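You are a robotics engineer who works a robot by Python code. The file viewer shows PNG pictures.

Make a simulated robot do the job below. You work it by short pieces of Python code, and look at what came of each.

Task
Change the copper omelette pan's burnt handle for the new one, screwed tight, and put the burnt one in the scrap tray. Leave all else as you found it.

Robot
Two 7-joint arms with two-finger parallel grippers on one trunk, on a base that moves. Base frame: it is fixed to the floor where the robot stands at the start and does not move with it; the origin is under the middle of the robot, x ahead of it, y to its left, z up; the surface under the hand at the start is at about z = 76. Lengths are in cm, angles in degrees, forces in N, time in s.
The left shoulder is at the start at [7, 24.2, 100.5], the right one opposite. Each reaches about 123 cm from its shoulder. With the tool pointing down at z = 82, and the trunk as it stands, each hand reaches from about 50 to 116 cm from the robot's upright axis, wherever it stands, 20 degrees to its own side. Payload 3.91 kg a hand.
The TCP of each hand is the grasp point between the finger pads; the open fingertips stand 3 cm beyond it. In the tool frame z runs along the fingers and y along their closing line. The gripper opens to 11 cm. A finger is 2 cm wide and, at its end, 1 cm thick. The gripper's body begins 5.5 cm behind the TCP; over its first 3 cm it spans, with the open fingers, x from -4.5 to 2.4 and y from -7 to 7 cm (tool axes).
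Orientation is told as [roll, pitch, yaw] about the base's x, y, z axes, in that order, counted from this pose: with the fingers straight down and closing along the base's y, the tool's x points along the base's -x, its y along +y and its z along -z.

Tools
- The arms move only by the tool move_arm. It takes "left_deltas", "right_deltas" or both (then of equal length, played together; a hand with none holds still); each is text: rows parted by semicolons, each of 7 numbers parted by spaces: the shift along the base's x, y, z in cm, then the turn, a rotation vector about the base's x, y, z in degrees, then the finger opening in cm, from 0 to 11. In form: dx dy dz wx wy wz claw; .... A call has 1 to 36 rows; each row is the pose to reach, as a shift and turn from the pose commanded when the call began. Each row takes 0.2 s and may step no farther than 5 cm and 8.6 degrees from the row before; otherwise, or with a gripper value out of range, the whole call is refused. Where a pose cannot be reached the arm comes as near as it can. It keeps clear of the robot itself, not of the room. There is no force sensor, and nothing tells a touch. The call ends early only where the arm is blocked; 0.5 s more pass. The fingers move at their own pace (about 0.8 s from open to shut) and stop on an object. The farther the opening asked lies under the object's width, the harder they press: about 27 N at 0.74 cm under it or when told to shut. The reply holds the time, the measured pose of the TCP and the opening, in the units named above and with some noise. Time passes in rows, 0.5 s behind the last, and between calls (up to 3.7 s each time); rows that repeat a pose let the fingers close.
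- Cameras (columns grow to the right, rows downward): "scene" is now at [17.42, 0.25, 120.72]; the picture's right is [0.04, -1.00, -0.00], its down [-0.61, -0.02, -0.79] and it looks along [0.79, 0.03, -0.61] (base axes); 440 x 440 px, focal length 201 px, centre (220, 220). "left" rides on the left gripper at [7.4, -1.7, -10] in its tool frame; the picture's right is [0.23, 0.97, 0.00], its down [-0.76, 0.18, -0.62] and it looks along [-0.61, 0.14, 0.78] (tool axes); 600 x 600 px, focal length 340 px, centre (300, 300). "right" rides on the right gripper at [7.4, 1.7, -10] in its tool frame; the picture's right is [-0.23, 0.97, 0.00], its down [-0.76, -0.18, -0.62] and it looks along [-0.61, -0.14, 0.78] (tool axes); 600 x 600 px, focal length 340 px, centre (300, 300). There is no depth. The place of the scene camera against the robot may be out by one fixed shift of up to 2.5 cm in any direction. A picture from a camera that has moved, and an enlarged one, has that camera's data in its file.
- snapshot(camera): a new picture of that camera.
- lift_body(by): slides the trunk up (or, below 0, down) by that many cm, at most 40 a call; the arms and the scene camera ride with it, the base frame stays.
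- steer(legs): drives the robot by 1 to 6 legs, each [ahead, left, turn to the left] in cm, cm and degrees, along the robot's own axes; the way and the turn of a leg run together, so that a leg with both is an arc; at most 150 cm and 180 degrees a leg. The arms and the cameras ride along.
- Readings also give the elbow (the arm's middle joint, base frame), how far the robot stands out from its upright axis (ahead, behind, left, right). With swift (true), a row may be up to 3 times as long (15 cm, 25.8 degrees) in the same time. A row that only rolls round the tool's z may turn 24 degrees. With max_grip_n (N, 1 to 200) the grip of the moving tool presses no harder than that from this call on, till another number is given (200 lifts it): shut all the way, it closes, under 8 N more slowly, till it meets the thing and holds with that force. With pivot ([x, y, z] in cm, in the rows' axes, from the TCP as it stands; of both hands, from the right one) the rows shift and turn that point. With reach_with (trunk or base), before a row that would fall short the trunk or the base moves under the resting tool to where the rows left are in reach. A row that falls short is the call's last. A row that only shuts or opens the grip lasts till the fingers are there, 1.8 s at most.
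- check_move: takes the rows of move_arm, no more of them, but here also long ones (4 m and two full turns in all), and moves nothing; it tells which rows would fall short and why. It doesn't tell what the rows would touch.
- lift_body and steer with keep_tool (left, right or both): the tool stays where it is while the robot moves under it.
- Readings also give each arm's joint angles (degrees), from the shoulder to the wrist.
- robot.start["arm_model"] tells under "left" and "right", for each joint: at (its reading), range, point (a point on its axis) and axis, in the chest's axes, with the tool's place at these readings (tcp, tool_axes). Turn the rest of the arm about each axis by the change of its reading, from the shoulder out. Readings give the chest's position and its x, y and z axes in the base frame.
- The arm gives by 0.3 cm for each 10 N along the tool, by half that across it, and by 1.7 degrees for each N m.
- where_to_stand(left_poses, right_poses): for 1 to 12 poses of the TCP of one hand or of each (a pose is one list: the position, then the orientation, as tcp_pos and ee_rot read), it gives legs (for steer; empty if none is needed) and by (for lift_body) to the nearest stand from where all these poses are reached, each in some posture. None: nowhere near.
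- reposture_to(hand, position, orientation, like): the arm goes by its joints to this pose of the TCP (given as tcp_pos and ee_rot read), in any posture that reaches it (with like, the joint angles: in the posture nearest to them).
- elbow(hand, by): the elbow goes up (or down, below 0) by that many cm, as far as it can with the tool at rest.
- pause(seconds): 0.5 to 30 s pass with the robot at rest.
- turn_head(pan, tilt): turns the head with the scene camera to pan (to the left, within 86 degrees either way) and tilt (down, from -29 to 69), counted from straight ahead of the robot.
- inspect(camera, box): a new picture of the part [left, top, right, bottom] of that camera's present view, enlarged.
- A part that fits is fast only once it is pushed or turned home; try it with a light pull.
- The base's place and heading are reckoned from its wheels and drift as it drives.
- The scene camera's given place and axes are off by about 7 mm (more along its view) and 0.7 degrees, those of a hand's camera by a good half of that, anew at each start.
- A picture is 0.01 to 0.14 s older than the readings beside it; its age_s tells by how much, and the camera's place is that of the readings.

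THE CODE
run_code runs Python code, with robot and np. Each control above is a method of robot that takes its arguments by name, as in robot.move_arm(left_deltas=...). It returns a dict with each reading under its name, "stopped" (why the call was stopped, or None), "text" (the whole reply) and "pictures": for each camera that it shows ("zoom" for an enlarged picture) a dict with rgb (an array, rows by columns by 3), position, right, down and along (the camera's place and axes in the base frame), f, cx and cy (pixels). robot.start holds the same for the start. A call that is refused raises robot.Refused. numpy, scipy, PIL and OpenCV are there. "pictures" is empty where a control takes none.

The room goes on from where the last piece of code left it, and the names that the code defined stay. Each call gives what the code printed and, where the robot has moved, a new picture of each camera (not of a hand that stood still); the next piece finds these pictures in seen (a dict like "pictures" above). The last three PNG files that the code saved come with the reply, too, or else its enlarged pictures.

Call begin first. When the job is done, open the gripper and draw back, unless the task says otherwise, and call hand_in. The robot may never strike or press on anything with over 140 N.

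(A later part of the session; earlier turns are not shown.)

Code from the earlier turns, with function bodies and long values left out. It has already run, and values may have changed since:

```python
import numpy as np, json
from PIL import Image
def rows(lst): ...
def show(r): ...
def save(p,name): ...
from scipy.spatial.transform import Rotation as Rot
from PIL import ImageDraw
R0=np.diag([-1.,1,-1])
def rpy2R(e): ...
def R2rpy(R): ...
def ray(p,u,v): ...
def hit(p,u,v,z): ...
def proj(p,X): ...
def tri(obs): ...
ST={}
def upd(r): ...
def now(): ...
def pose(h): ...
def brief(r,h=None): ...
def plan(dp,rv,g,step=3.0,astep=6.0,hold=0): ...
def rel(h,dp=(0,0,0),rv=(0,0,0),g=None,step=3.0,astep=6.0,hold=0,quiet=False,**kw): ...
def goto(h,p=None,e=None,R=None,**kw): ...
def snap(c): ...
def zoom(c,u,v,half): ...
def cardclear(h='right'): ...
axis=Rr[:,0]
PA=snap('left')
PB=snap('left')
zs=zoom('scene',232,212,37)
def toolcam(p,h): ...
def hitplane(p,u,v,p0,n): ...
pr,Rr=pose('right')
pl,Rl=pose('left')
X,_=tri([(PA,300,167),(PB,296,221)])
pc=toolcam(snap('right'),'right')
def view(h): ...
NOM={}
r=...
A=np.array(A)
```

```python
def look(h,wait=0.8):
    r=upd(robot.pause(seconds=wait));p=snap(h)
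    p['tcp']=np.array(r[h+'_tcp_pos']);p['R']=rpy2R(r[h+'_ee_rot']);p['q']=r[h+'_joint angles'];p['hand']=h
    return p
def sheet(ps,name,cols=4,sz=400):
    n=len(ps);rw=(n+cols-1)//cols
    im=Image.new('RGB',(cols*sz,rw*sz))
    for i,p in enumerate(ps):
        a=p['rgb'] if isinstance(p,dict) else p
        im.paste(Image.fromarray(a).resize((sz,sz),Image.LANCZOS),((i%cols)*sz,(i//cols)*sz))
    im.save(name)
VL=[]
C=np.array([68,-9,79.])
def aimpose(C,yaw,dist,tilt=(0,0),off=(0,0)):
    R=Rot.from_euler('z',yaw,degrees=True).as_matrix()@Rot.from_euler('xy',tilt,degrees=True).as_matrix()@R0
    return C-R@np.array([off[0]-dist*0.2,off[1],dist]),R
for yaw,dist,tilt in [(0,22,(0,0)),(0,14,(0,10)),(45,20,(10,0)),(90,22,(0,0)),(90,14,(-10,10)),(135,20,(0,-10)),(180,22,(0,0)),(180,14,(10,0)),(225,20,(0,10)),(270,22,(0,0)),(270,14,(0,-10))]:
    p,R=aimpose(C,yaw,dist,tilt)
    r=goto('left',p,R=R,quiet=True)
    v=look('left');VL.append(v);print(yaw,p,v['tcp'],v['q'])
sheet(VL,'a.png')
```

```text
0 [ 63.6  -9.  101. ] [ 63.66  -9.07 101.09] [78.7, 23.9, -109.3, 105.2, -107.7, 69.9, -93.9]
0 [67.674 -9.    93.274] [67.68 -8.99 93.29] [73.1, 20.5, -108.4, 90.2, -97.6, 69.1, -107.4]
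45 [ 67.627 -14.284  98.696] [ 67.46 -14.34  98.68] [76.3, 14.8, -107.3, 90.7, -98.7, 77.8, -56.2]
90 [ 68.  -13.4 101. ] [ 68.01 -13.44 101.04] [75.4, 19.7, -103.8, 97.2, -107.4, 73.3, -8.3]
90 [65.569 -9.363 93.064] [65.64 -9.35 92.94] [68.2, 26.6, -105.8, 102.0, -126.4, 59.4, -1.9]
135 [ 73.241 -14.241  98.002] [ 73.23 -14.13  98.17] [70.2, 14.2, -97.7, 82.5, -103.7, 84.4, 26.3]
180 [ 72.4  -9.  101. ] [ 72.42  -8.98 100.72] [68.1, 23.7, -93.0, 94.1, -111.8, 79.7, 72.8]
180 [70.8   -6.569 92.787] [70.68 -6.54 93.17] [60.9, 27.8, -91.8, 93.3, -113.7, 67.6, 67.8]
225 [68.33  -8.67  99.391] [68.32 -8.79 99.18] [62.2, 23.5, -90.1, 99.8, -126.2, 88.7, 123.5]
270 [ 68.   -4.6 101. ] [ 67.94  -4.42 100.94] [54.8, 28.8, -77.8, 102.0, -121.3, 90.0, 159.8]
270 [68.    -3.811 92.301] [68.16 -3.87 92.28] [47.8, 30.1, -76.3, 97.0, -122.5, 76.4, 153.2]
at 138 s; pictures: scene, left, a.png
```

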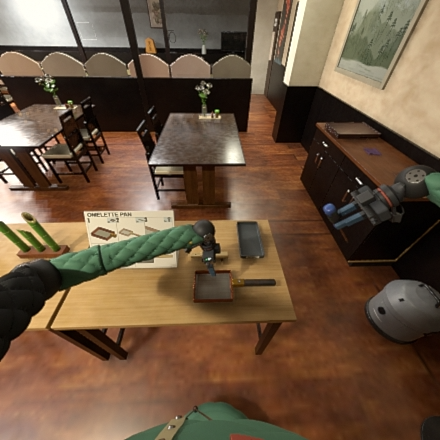

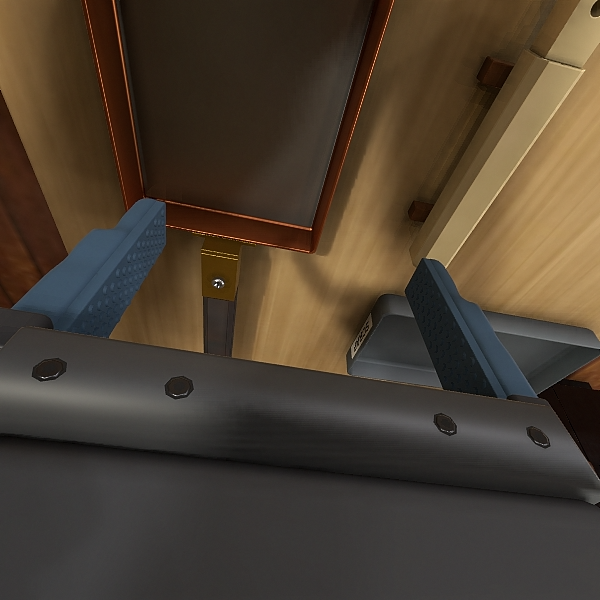

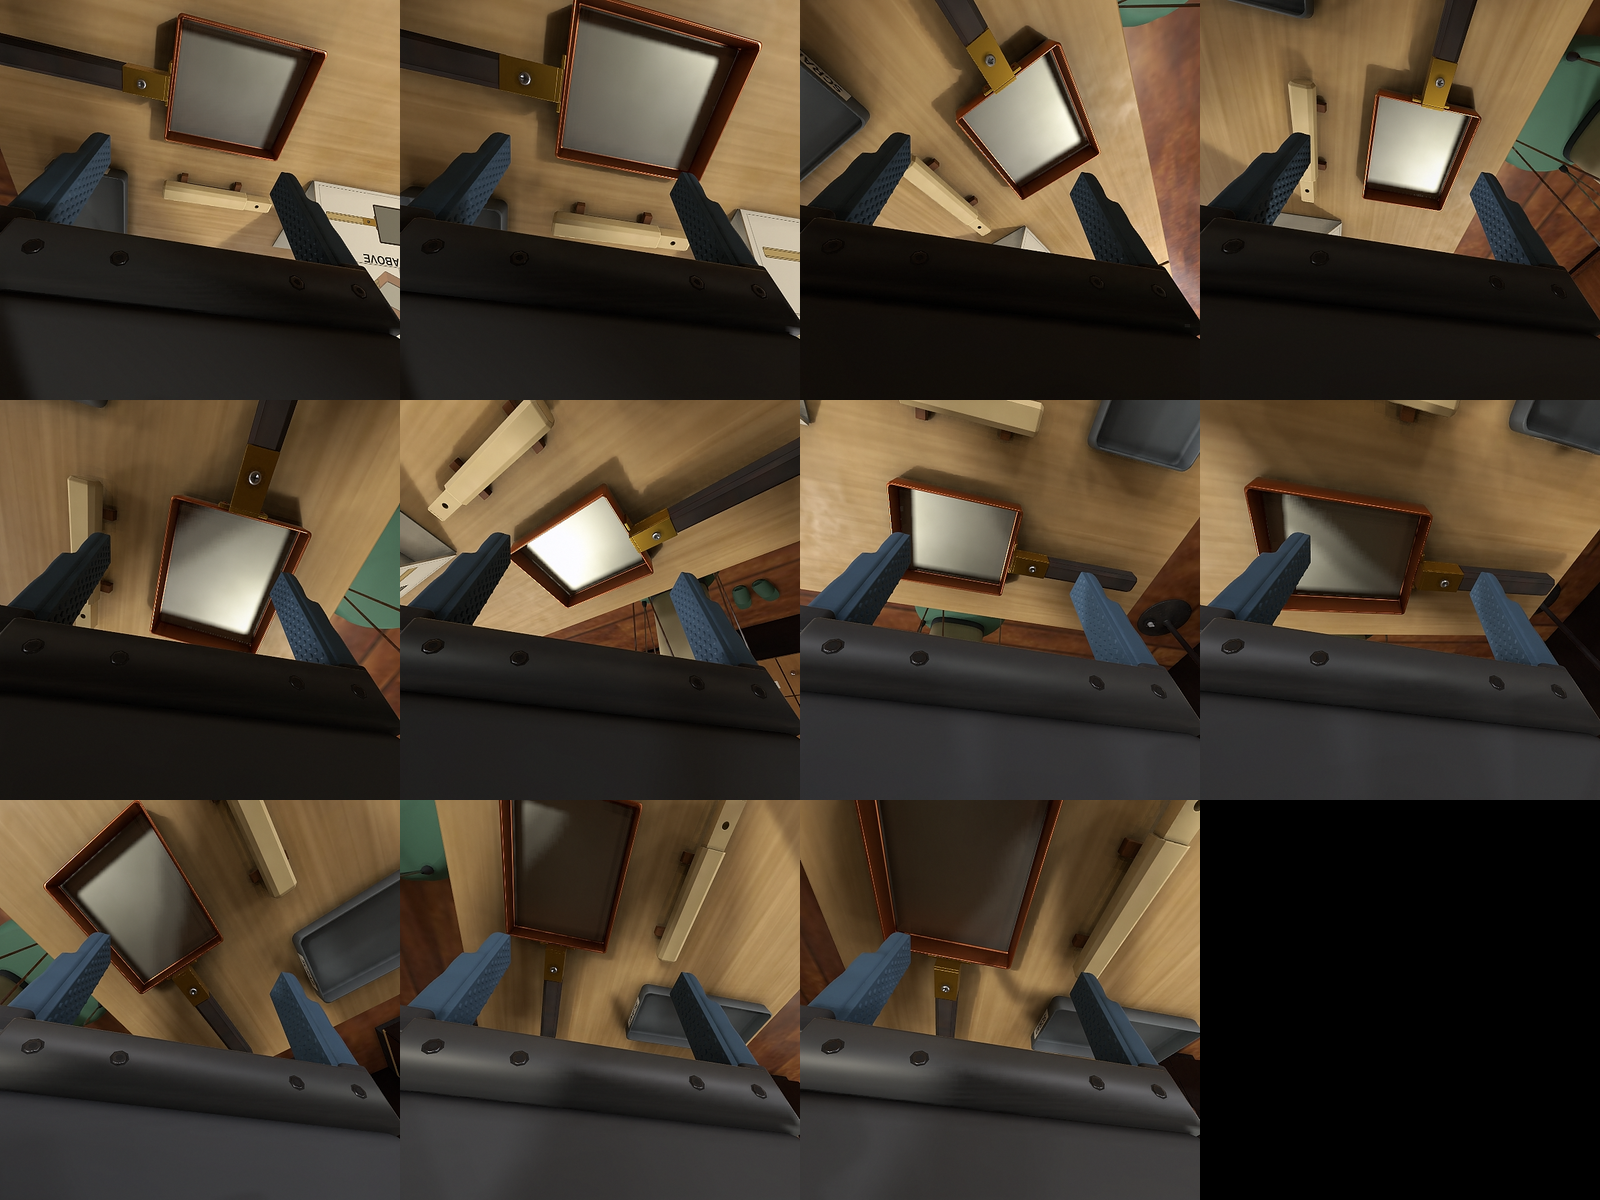

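```python
for v in VL:
    M=np.c_[v['right'],v['down'],v['along']]
    print(v['R'].T@(v['position']-v['tcp']),np.degrees(Rot.from_matrix(v['R'].T@M@NOM['left'][1].T).as_rotvec()))
scr=[(141,84),(124,78),(190,60),(240,82),(255,78),(256,136),(232,169),(245,183),(193,191),(153,169),(145,189)]
obs=[(v,u*1.5,w*1.5) for v,(u,w) in zip(VL,scr)]
X,res=tri(obs);print(X,res)
hol={0:(257,206),1:(273,243),2:(180,224),3:(108,191),4:(86,216),5:(44,106),9:(325,25)}
H,res=tri([(VL[i],u*1.5,w*1.5) for i,(u,w) in hol.items()]);print(H,res)
def crop(p,u,v,half,sc,marks=()):
    u0=int(round(u))-half;v0=int(round(v))-half
    im=Image.fromarray(p['rgb']).crop((u0,v0,u0+2*half,v0+2*half)).resize((2*half*sc,2*half*sc),Image.BICUBIC)
    d=ImageDraw.Draw(im)
    for m in marks:
        x=(m[0]-u0)*sc;y=(m[1]-v0)*sc
        d.line([x-5,y,x+5,y],fill=(255,0,0));d.line([x,y-5,x,y+5],fill=(255,0,0))
    d.text((2,2),f'{u0},{v0}',fill=(0,255,0))
    return np.array(im),(u0,v0)
cs=[crop(v,u,w,40,5) for v,u,w in obs]
sheet([c[0] for c in cs],'a.png');print([c[1] for c in cs])
```

```text
[  7.409  -1.721 -10.06 ] [-0.085  0.114  0.057]
[ 7.386 -1.766 -9.934] [-0.051  0.076 -0.105]
[ 7.287 -1.667 -9.997] [ 0.072  0.093 -0.03 ]
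[ 7.337 -1.685 -9.911] [-0.093  0.079 -0.042]
[  7.372  -1.635 -10.064] [ 0.035 -0.009  0.001]
[  7.182  -1.684 -10.023] [-0.085  0.104  0.069]
[  7.185  -1.78  -10.105] [-0.004  0.01   0.164]
[ 7.368 -1.717 -9.992] [-0.021 -0.062 -0.045]
[  7.403  -1.756 -10.105] [-0.029  0.156  0.035]
[  7.375  -1.61  -10.096] [-0.029  0.047 -0.014]
[ 7.236 -1.817 -9.923] [0.021 0.154 0.077]
[ 63.656 -16.098  81.243] [array([ 3.2, -0.2]), array([4.9, 0.6]), array([4.3, 0.7]), array([1.7, 2.5]), array([ 3.5, -0.1]), array([ 3.8, -1.2]), array([2.9, 0.1]), array([0.5, 1. ]), array([2.2, 0.2]), array([2.5, 1. ]), array([ 3.9, -0.7])]
[80.082  5.577 79.138] [array([ 0.6, -0. ]), array([ 1.6, -0.4]), array([0.9, 3.6]), array([ 0.3, -0.3]), array([-0.2, -1. ]), array([ 5.7, -2.8]), array([1.3, 0.7])]
[(172, 86), (146, 77), (245, 50), (320, 83), (342, 77), (344, 164), (308, 214), (328, 234), (250, 246), (190, 214), (178, 244)]
at 138 s; pictures: a.png
```

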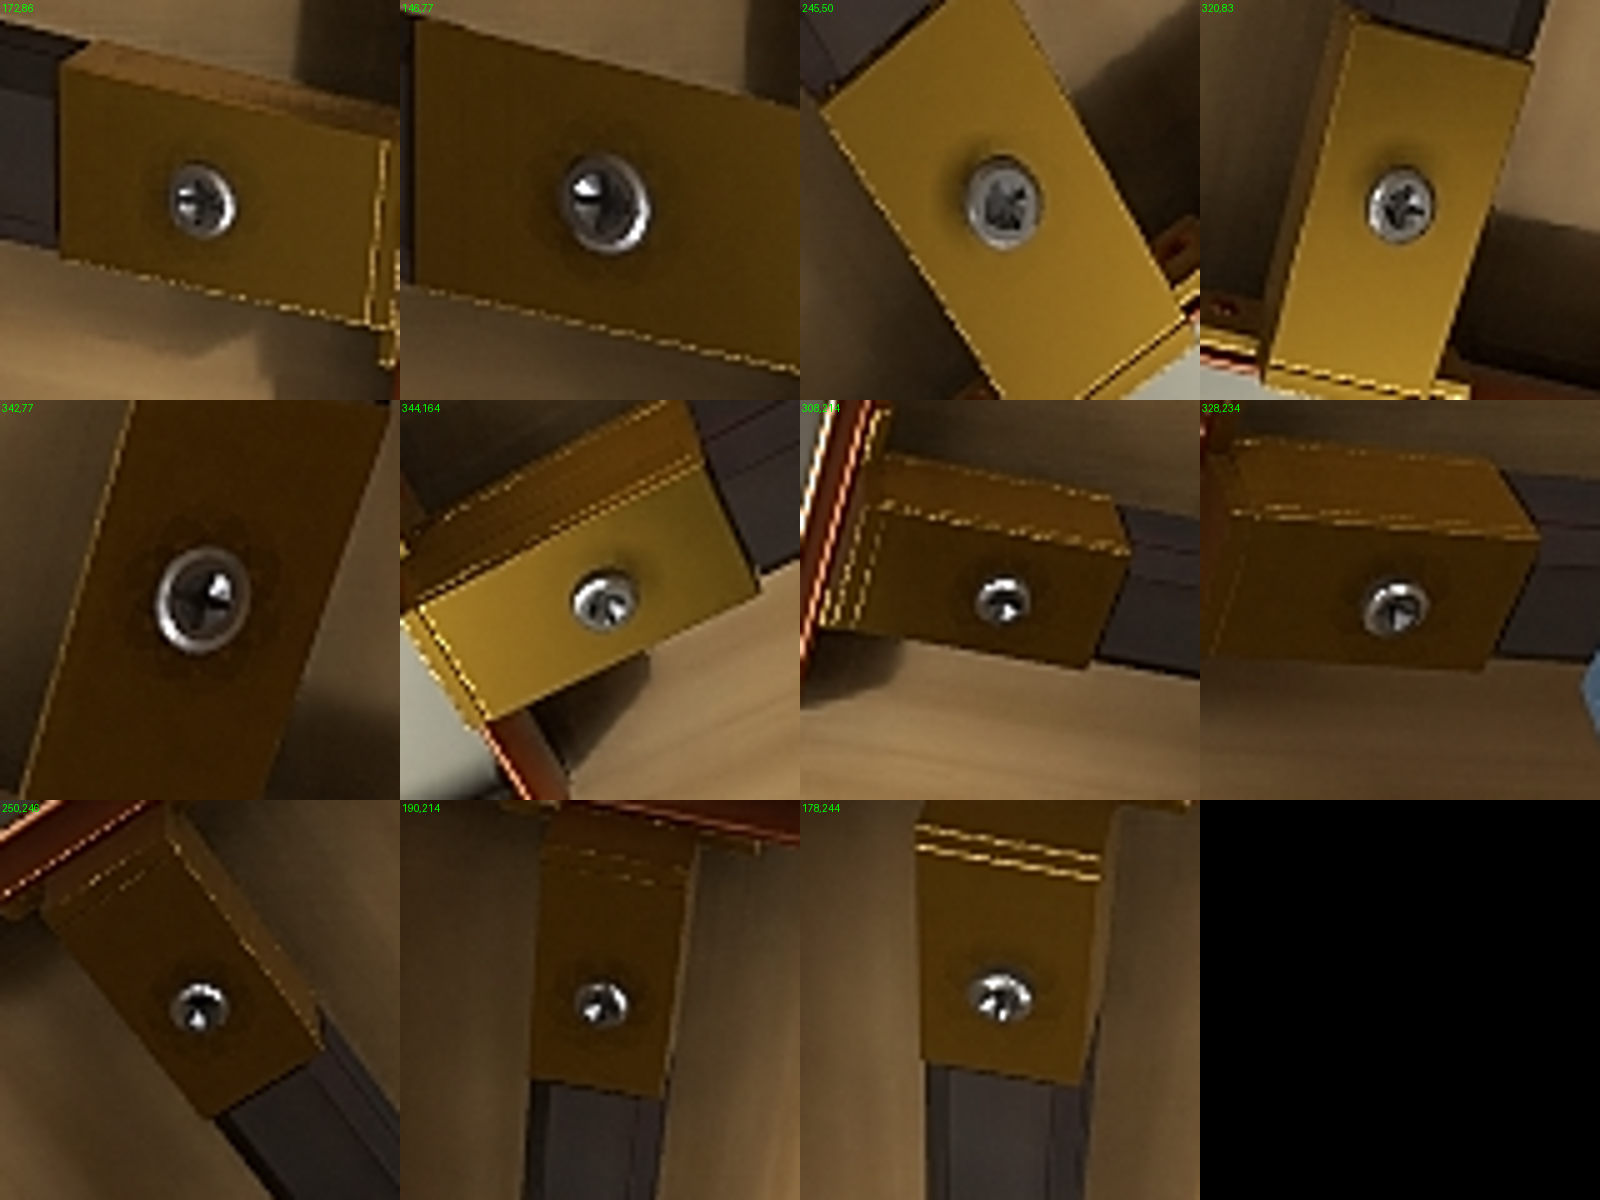

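```python
org=[c[1] for c in cs]
mk={'S':{0:(203,201),1:(205,203),2:(204,202),3:(200,205),4:(202,200),5:(205,200),6:(203,202),7:(196,209),8:(199,207),9:(202,204),10:(200,198)},
'A':{0:(60,66),1:(15,17),3:(333,62),5:(360,192),6:(290,268),7:(288,270),8:(212,320),9:(130,278),10:(123,257)},
'B':{0:(61,256),1:(15,285),2:(22,112),3:(153,25),5:(303,67),6:(330,153),7:(338,139),8:(322,247),9:(263,297),10:(280,287)}}
OB=[]
for n,d in mk.items():
    for i,(x,y) in d.items(): OB.append((n,i,org[i][0]+x/5,org[i][1]+y/5))
def blob(p,u,v,half=7):
    g=p['rgb'].astype(float).sum(2);u0=int(u)-half;v0=int(v)-half
    a=g[v0:v0+2*half+1,u0:u0+2*half+1];th=(np.percentile(a,75)+a.min())/2
    w=np.clip(th-a,0,None);yy,xx=np.mgrid[:a.shape[0],:a.shape[1]]
    return u0+.5+(w*xx).sum()/w.sum(),v0+.5+(w*yy).sum()/w.sum()
for i,(u,w) in hol.items():
    if i==4: continue
    b=blob(VL[i],u*1.5,w*1.5);OB.append(('H',i,*b));print(i,b)
from scipy.optimize import least_squares
def fix(p,c):
    M=np.c_[p['right'],p['down'],p['along']];M2=M@Rot.from_rotvec(np.radians(c[3:6])).as_matrix()
    q=dict(p);q['position']=p['position']+M@c[:3];q['right'],q['down'],q['along']=M2.T;return q
def calib(V,OB,pv=True,sp=0.06,sr=0.07):
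    names=sorted(set(o[0] for o in OB))
    X0=[tri([(V[i],u,v) for n,i,u,v in OB if n==m])[0] for m in names]
    def f(x):
        c=x[:6];Xs=x[6:6+3*len(names)].reshape(-1,3);e=x[6+3*len(names):].reshape(-1,6)
        W=[fix(v,c+(e[i] if pv else 0)) for i,v in enumerate(V)]
        r=[(proj(W[i],Xs[names.index(n)])-[u,v])/0.4 for n,i,u,v in OB]
        return np.r_[np.ravel(r),c[:3]/0.3,c[3:]/0.35,(e[:,:3]/sp).ravel(),(e[:,3:]/sr).ravel()]
    s=least_squares(f,np.r_[np.zeros(6),np.ravel(X0),np.zeros(6*len(V))])
    cov=np.linalg.inv(s.jac.T@s.jac)
    print('c',s.x[:6],'sd',np.sqrt(np.diag(cov))[:6]);print('rms px',0.4*np.sqrt(np.mean(s.fun[:2*len(OB)]**2)))
    Xs=dict(zip(names,s.x[6:6+3*len(names)].reshape(-1,3)));print(Xs)
    if pv: print('per view rms',s.x[6+3*len(names):].reshape(-1,6).std(0))
    return s.x[:6],Xs
calib(VL,OB,False)
CL,XS=calib(VL,OB,True)
```

```text
0 (np.float64(385.26709511568123), np.float64(310.0938303341902))
1 (np.float64(409.493000943693), np.float64(364.902170493866))
2 (np.float64(269.33165335776937), np.float64(341.0511192564472))
3 (np.float64(160.84451404324105), np.float64(286.2852091331582))
5 (np.float64(67.68734388009992), np.float64(158.62258303265796))
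9 (np.float64(488.5127917414722), np.float64(38.69147217235189))
c [ 0.286  0.082 -0.428 -0.245 -0.14  -0.078] sd [0.057 0.051 0.124 0.075 0.164 0.223]
rms px 0.6259215944005808
{'A': array([ 62.28 , -18.505,  81.257]), 'B': array([ 65.085, -18.38 ,  81.311]), 'H': array([80.161,  5.645, 79.669]), 'S': array([ 63.623, -16.174,  81.549])}
c [ 0.215 -0.017 -0.129 -0.167 -0.029 -0.048] sd [0.091 0.114 0.219 0.152 0.222 0.268]
rms px 0.30111913357916875
{'A': array([ 62.328, -18.444,  81.116]), 'B': array([ 65.104, -18.31 ,  81.175]), 'H': array([80.073,  5.567, 79.501]), 'S': array([ 63.658, -16.13 ,  81.414])}
per view rms [0.031 0.029 0.011 0.022 0.028 0.014]
at 138 s; pictures: none, as the robot has not moved
```

```python
CL=np.array([0.25,0.04,-0.28,-0.21,-0.09,-0.06])
CAL={'left':CL,'right':np.zeros(6)}
def lookc(h,wait=0.8):
    return fix(look(h,wait),CAL[h])
def zoomc(h,u,v,half):
    z=zoom(h,u,v,half)
    return fix(z,CAL[h]) if h in CAL else z
r=rel('left',[0,12,18],quiet=True)
r=rel('left',rv=[0,0,-135],quiet=True)
r=goto('left',[62,14,125],[0,0,0],quiet=True)
r=goto('right',[62,-12,118],[0,-45,90],quiet=True)
r=goto('left',[60,7,116],[-90,0,0])
VA=lookc('left');save(VA,'a.png')
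```

```text
left [60.01, 6.89, 116.08] [-89.6, 0.1, -0.2] open 10.98 q [17.3, 47.7, -36.5, 114.4, -47.1, 48.2, -172.4] elb [20.38, 57.31, 114.5]
  t 157.6 {'stopped': None, "left joints allow a turn about the tool's z of": [10.0, -360.0]}
at 158 s; pictures: scene, right, left, a.png
```

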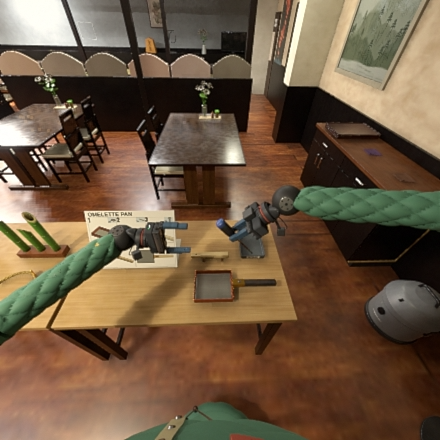

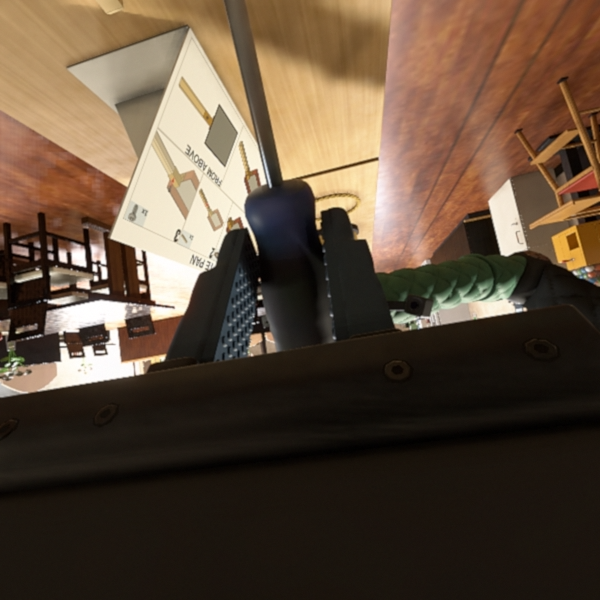

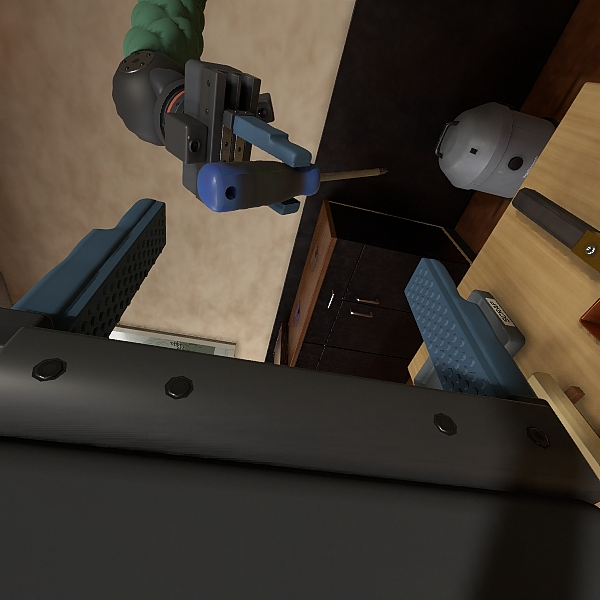

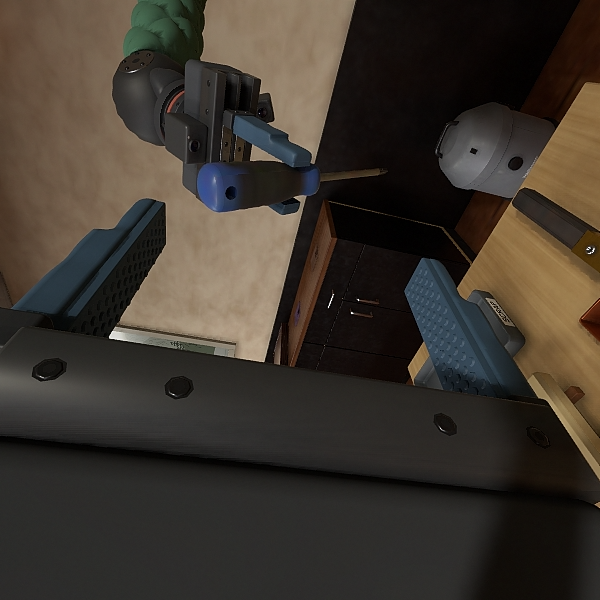

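```python
ZA=zoomc('left',295,185,105);save(ZA,'a.png')
r=goto('left',[45,-1,116],[-90,0,50])
VB=lookc('left');save(VB,'b.png')
```

```text
left [44.92, -1.15, 116.15] [-90.3, -0.3, 50.0] open 10.98 q [-24.6, 17.2, -20.6, 141.2, -144.1, 24.3, -117.5] elb [-12.09, 33.41, 101.04]
  t 161.5 {'stopped': None, "left joints allow a turn about the tool's z of": [80.0, -70.0]}
at 162 s; pictures: scene, left, a.png, b.png
```

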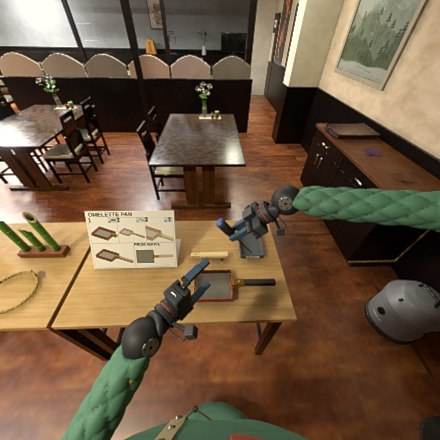

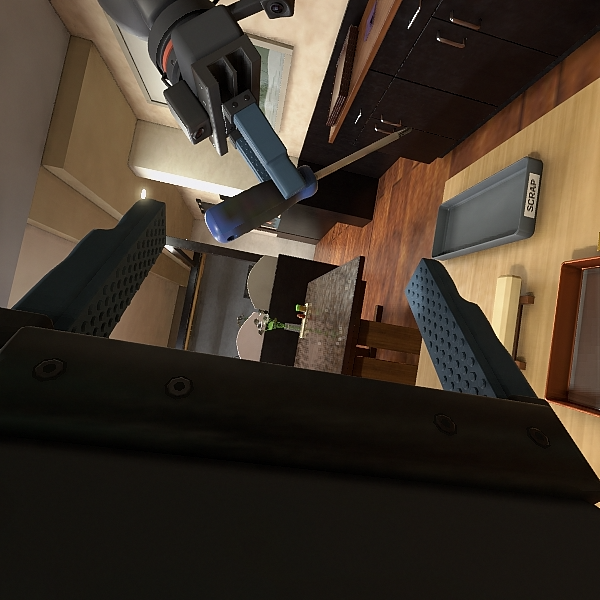

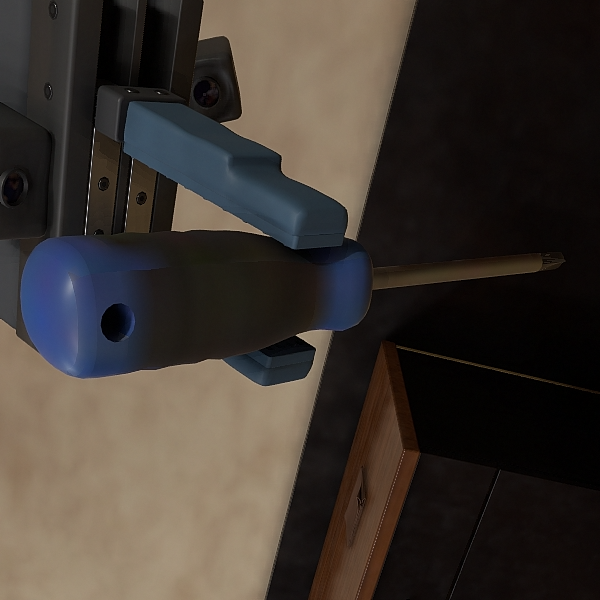

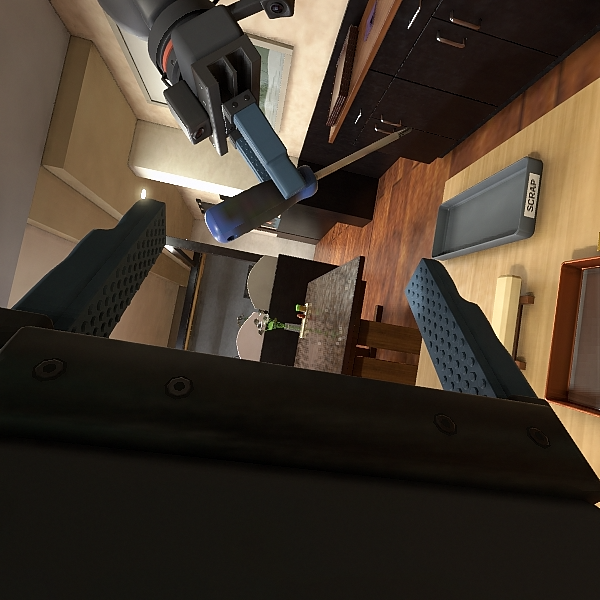

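```python
ZB=zoomc('left',308,185,112)
im=np.clip((ZB['rgb']/255.)**0.6*255,0,255).astype(np.uint8);Image.fromarray(im).save('a.png')
```

```text
at 162 s; pictures: a.png
```

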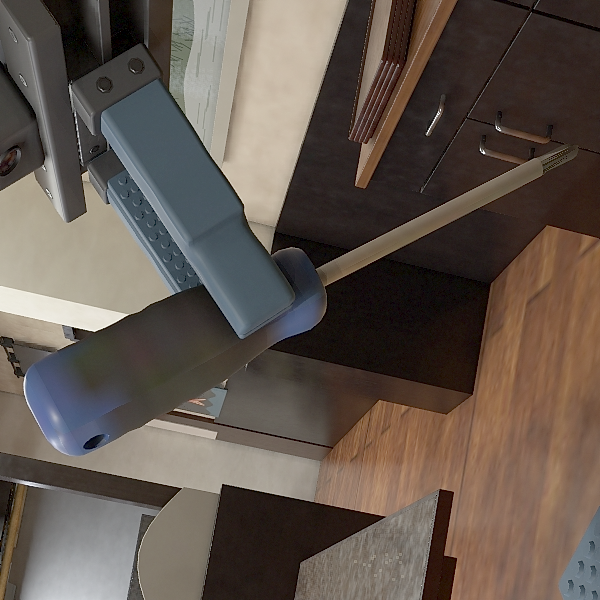

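```python
def planeof(p,a,b):
    o,d1=ray(p,*a);_,d2=ray(p,*b);n=np.cross(d1,d2);return o,n/np.linalg.norm(n)
def line2(pl1,pl2):
    d=np.cross(pl1[1],pl2[1]);d/=np.linalg.norm(d)
    A=np.array([pl1[1],pl2[1],d]);x=np.linalg.solve(A,[pl1[0]@pl1[1],pl2[0]@pl2[1],pl1[0]@d]);return x,d
pr,Rr=pose('right')
T,res=tri([(ZA,566,260),(ZB,578,150)]);print('tip',Rr.T@(T-pr),res)
K,res=tri([(ZA,541,262),(ZB,541,167)]);print('black',Rr.T@(K-pr),res)
p1=planeof(ZA,(373,278),(541,262));p2=planeof(ZB,(323,276),(541,167))
print('plane angle',np.degrees(np.arccos(abs(p1[1]@p2[1]))))
x,d=line2(p1,p2);xt=Rr.T@(x-pr);dt=Rr.T@d;dt*=np.sign(dt[0])
for s in(-7,0,3.4,13): print(s,xt+dt*(s-xt[0])/dt[0])
B,res=tri([(ZA,42,311),(ZB,42,415)]);print('butt',Rr.T@(B-pr),res)
```

```text
tip [12.814  0.403  3.654] [array([-0.8, -0.1]), array([0.8, 0.2])]
black [11.376  0.357  3.465] [array([-1.6, -0.2]), array([1.6, 0.5])]
plane angle 49.90831554824175
-7 [-7.    -0.38   1.302]
0 [ 0.    -0.113  2.107]
3.4 [3.4   0.016 2.498]
13 [13.     0.382  3.602]
butt [-7.36  -0.452  1.21 ] [array([-0.5, -0.2]), array([0.4, 0. ])]
at 162 s; pictures: none, as the robot has not moved
```

```python
SDR=dict(butt=np.array([-7.33,-0.40,1.25]),d=np.array([1,0.038,0.115])/np.linalg.norm([1,0.038,0.115]))
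r=goto('left',[58,9,118],[-90,0,0],quiet=True)
now();pr,Rr=pose('right')
def handover_pose(back):
    pr,Rr=pose('right')
    zt=Rr@SDR['d'];yt=Rr[:,2]-zt*(Rr[:,2]@zt);yt/=np.linalg.norm(yt);xt=np.cross(yt,zt)
    return pr+Rr@SDR['butt']+zt*(2.7-back),np.c_[xt,yt,zt]
p,R=handover_pose(13);print(p,R2rpy(R))
r=goto('left',p,R=R,g=5.5)
now();p,R=handover_pose(7)
r=goto('left',p,R=R,step=1.5)
V=lookc('left');save(V,'a.png')
```

```text
[ 62.869   0.383 130.034] [-38.363   1.471  -1.607]
left [62.87, 0.42, 129.86] [-38.2, 1.6, -1.3] open 5.5 q [51.1, 41.4, -48.2, 122.4, -92.2, 80.7, -112.4] elb [40.68, 52.78, 124.75]
  t 168.6 {'stopped': None, "left joints allow a turn about the tool's z of": [50.0, -280.0]}
left [62.56, -3.22, 125.51] [-38.5, 1.4, -1.9] open 5.5 q [49.0, 38.2, -51.5, 121.3, -97.2, 78.2, -112.6] elb [41.06, 50.25, 122.44]
  t 171.0 {'stopped': None, "left joints allow a turn about the tool's z of": [60.0, -290.0]}
at 172 s; pictures: scene, left, a.png
```

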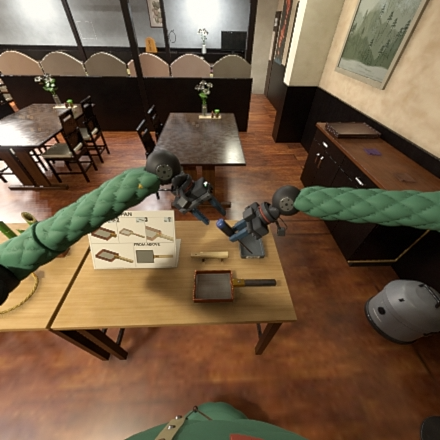

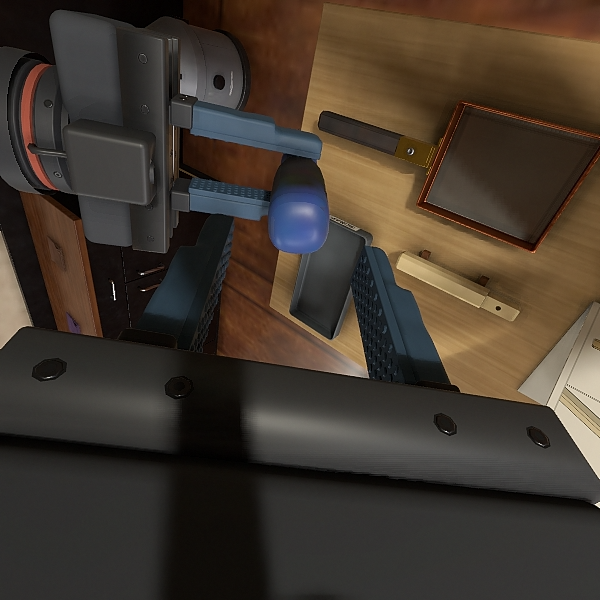

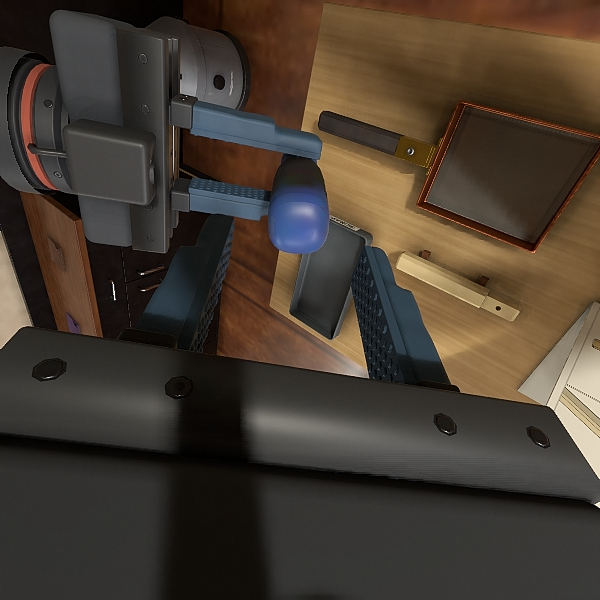

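```python
Ms=[v['R'].T@np.c_[v['right'],v['down'],v['along']] for v in VL]
ML=Rot.from_matrix(Ms).mean().as_matrix();print(ML)
F=np.diag([1,-1,1.]);MR=F@ML@np.diag([-1,1,1.]);print(MR)
MOUNT={'left':(np.array([7.37,-1.7,-10.0]),ML),'right':(np.array([7.37,1.7,-10.0]),MR)}
def campose(p,h):   # p: raw picture
    M=np.c_[p['right'],p['down'],p['along']];U,_,Vt=np.linalg.svd(M);M=U@Vt
    R=M@MOUNT[h][1].T;return p['position']-R@MOUNT[h][0],R
def sync(hs=('left','right'),wait=0.5):
    upd(robot.pause(seconds=wait));out={}
    for h in hs:
        p=snap(h);t,R=campose(p,h);ST[h+'_tcp_pos']=list(t);ST[h+'_ee_rot']=list(R2rpy(R))
        q=fix(p,CAL[h]);q['tcp']=t;q['R']=R;q['hand']=h;q['raw']=p;out[h]=q
    return out
sync();p,R=handover_pose(0)
r=goto('left',p,R=R,step=1.0)
for i in range(2):
    sync();p,R=handover_pose(0);t,Rl=pose('left');print('err',Rl.T@(p-t),np.degrees(Rot.from_matrix(Rl.T@R).as_rotvec()))
    if i==0: r=goto('left',p,R=R,quiet=True)
zs=zoom('scene',226,222,37);save(zs,'a.png')
```

```text
[[ 0.228 -0.762 -0.607]
 [ 0.974  0.178  0.141]
 [ 0.001 -0.623  0.782]]
[[-0.228 -0.762 -0.607]
 [ 0.974 -0.178 -0.141]
 [-0.001 -0.623  0.782]]
left [62.32, -7.54, 119.92] [-38.5, 1.5, -1.4] open 5.5 q [46.5, 34.7, -55.4, 119.1, -103.3, 75.3, -112.1] elb [41.1, 47.1, 119.35]
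  t 174.3 {'stopped': None, "left joints allow a turn about the tool's z of": [60.0, -300.0]}
err [-0.096 -0.258  0.254] [-0.136 -0.021  0.241]
err [-0.12  -0.047 -0.025] [ 0.18  -0.13  -0.139]
at 176 s; pictures: scene, left, a.png
```

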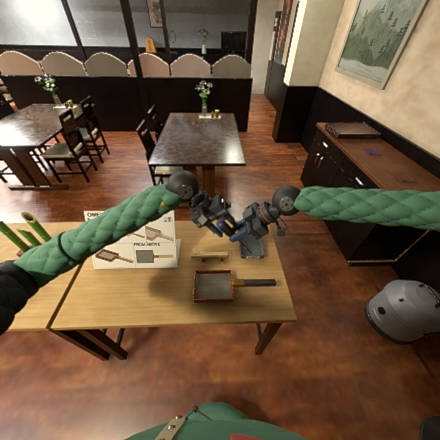

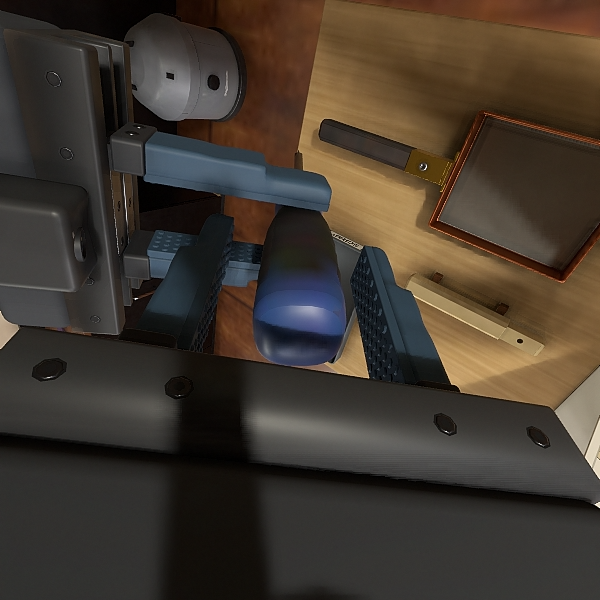

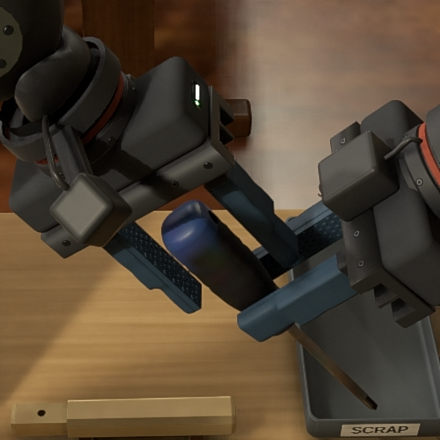

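```python
sync();pl,Rl=pose('left');pr,Rr=pose('right')
HO=dict(p=Rl.T@(pr-pl),R=Rl.T@Rr)
r=rel('left',g=0,hold=3)
save(snap('left'),'a.png')
if 2.5<r['left_opening']<3.8:
    r=rel('right',g=7,hold=3)
    r=rel('right',-Rr[:,2]*10,step=1.5)
```

```text
left [62.32, -7.97, 119.86] [-37.9, 1.5, -1.6] open 2.9 q [46.8, 34.3, -55.8, 119.0, -103.7, 75.7, -111.8] elb [41.41, 46.59, 119.72]
  t 177.7 {'stopped': None, "left joints allow a turn about the tool's z of": [60.0, -300.0]}
right [61.92, -11.96, 117.8] [0.2, -45.0, 90.0] open 7.03 q [78.6, 52.4, -97.9, 121.1, 97.0, -38.0, -31.9] elb [40.95, -70.19, 142.31]
  t 179.7 {'stopped': None, "right joints allow a turn about the tool's z of": [250.0, -140.0]}
right [61.8, -19.06, 124.69] [0.1, -45.0, 90.0] open 7.03 q [81.6, 60.8, -93.5, 123.7, 106.7, -44.6, -39.0] elb [35.57, -74.94, 145.0]
  t 181.5 {'stopped': None, "right joints allow a turn about the tool's z of": [250.0, -130.0]}
at 182 s; pictures: scene, right, left, a.png
```

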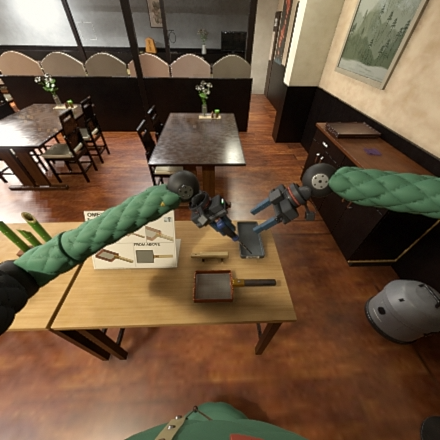

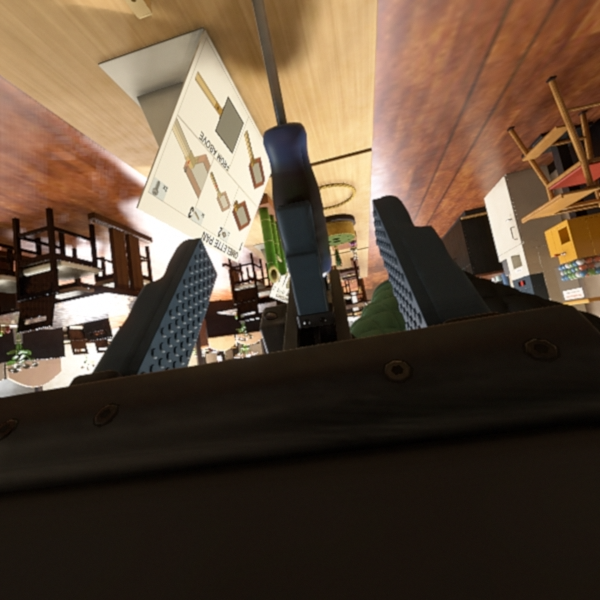

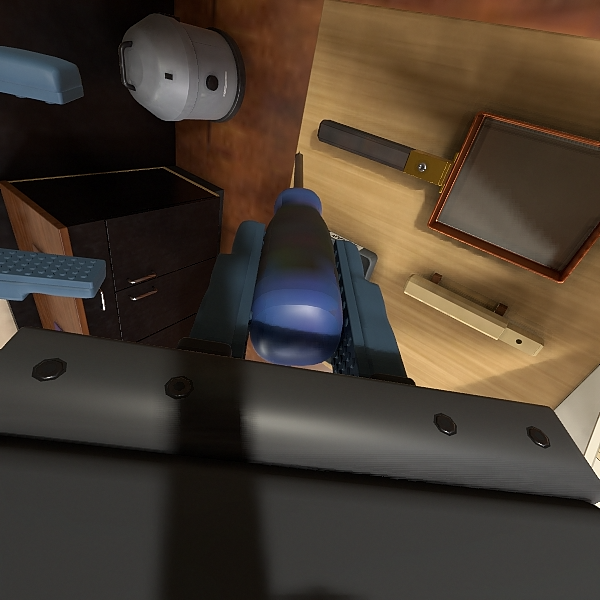

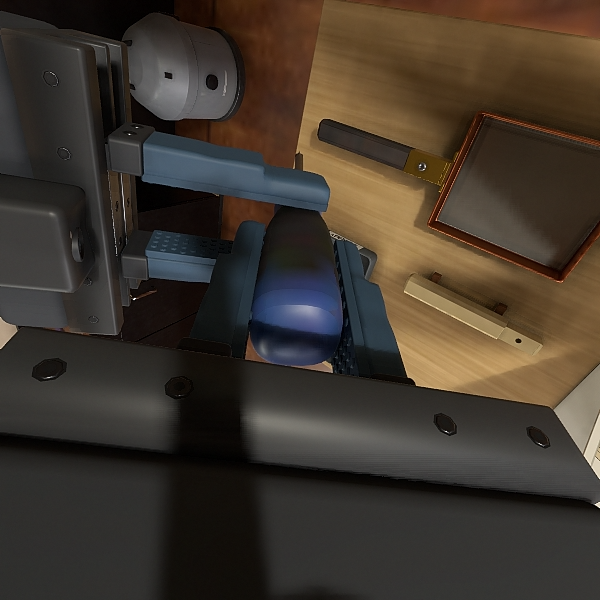

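```python
r=goto('left',[58,22,128],[0,0,0])
r=goto('right',[64,-18,112],[0,0,90],g=11)
VR=[];ZR=[]
C=np.array([65,-14,80.])
for yaw,dist,tilt in [(180,18,(0,0)),(180,10,(0,10)),(135,16,(10,0)),(90,22,(0,0)),(90,9,(-10,10)),(45,18,(0,-10)),(0,22,(0,10)),(0,9,(0,0)),(-45,15,(0,10)),(-90,20,(0,0)),(-90,10,(0,-10))]:
    p,R=aimpose(C,yaw,dist,tilt,off=(2,0))
    r=goto('right',p,R=R,quiet=True)
    v=sync(['right'])['right'];VR.append(v['raw']);print(yaw,p,v['tcp'],r['right_joint angles'])
    u=proj(v,XS['S']);ZR.append(zoom('right',*u,50))
sheet(ZR,'a.png');sheet(VR,'b.png')
```

```text
left [57.91, 22.01, 128.05] [-0.2, -0.2, -0.2] open 2.9 q [58.3, 60.2, -56.1, 130.2, -98.7, 103.5, -115.9] elb [32.53, 64.42, 135.94]
  t 184.9 {'stopped': None, "left joints allow a turn about the tool's z of": [50.0, -290.0]}
right [63.94, -17.8, 111.96] [-0.3, 0.0, 90.0] open 11.04 q [88.9, 42.2, -110.0, 117.6, 78.5, -71.7, -12.4] elb [48.58, -63.17, 147.6]
  t 187.0 {'stopped': None, "right joints allow a turn about the tool's z of": [190.0, -160.0]}
180 [ 66.6 -14.   98. ] [ 66.428 -14.352  98.078] [84.5, 32.2, -119.6, 105.1, 75.1, -60.1, -101.7]
180 [ 63.264 -14.     89.848] [ 63.471 -13.926  90.059] [78.1, 30.7, -123.0, 106.3, 52.6, -57.0, -86.7]
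135 [ 67.813 -12.884  95.757] [ 67.824 -13.023  95.678] [78.3, 28.7, -113.1, 97.4, 79.5, -72.0, -62.4]
90 [ 65.  -16.4 102. ] [ 64.929 -16.466 101.973] [78.8, 38.5, -108.6, 110.2, 71.3, -69.7, -13.4]
90 [ 63.437 -12.264  88.694] [ 63.554 -12.05   88.547] [71.4, 27.9, -115.6, 102.7, 51.5, -71.3, -0.2]
45 [ 61.676 -17.324  97.449] [ 61.717 -17.382  97.576] [67.2, 44.5, -101.5, 114.5, 56.7, -64.2, 33.2]
0 [ 66.457 -14.    102.083] [ 66.475 -14.005 102.188] [68.8, 36.2, -94.0, 103.5, 78.1, -81.8, 68.5]
0 [ 65.2 -14.   89. ] [ 64.966 -14.067  88.676] [61.2, 34.5, -99.2, 99.5, 60.5, -70.0, 72.2]
-45 [ 66.145 -15.145  94.946] [ 66.2   -15.225  95.113] [59.3, 38.4, -89.0, 101.3, 71.3, -73.9, 108.9]
-90 [ 65. -12. 100.] [ 65.051 -11.933  99.917] [58.8, 35.7, -85.6, 107.6, 61.0, -84.1, 162.4]
-90 [ 65.    -12.264  89.848] [ 64.989 -12.249  89.876] [56.3, 30.6, -91.5, 98.5, 54.5, -85.7, 162.6]
at 215 s; pictures: scene, right, left, a.png, b.png
```

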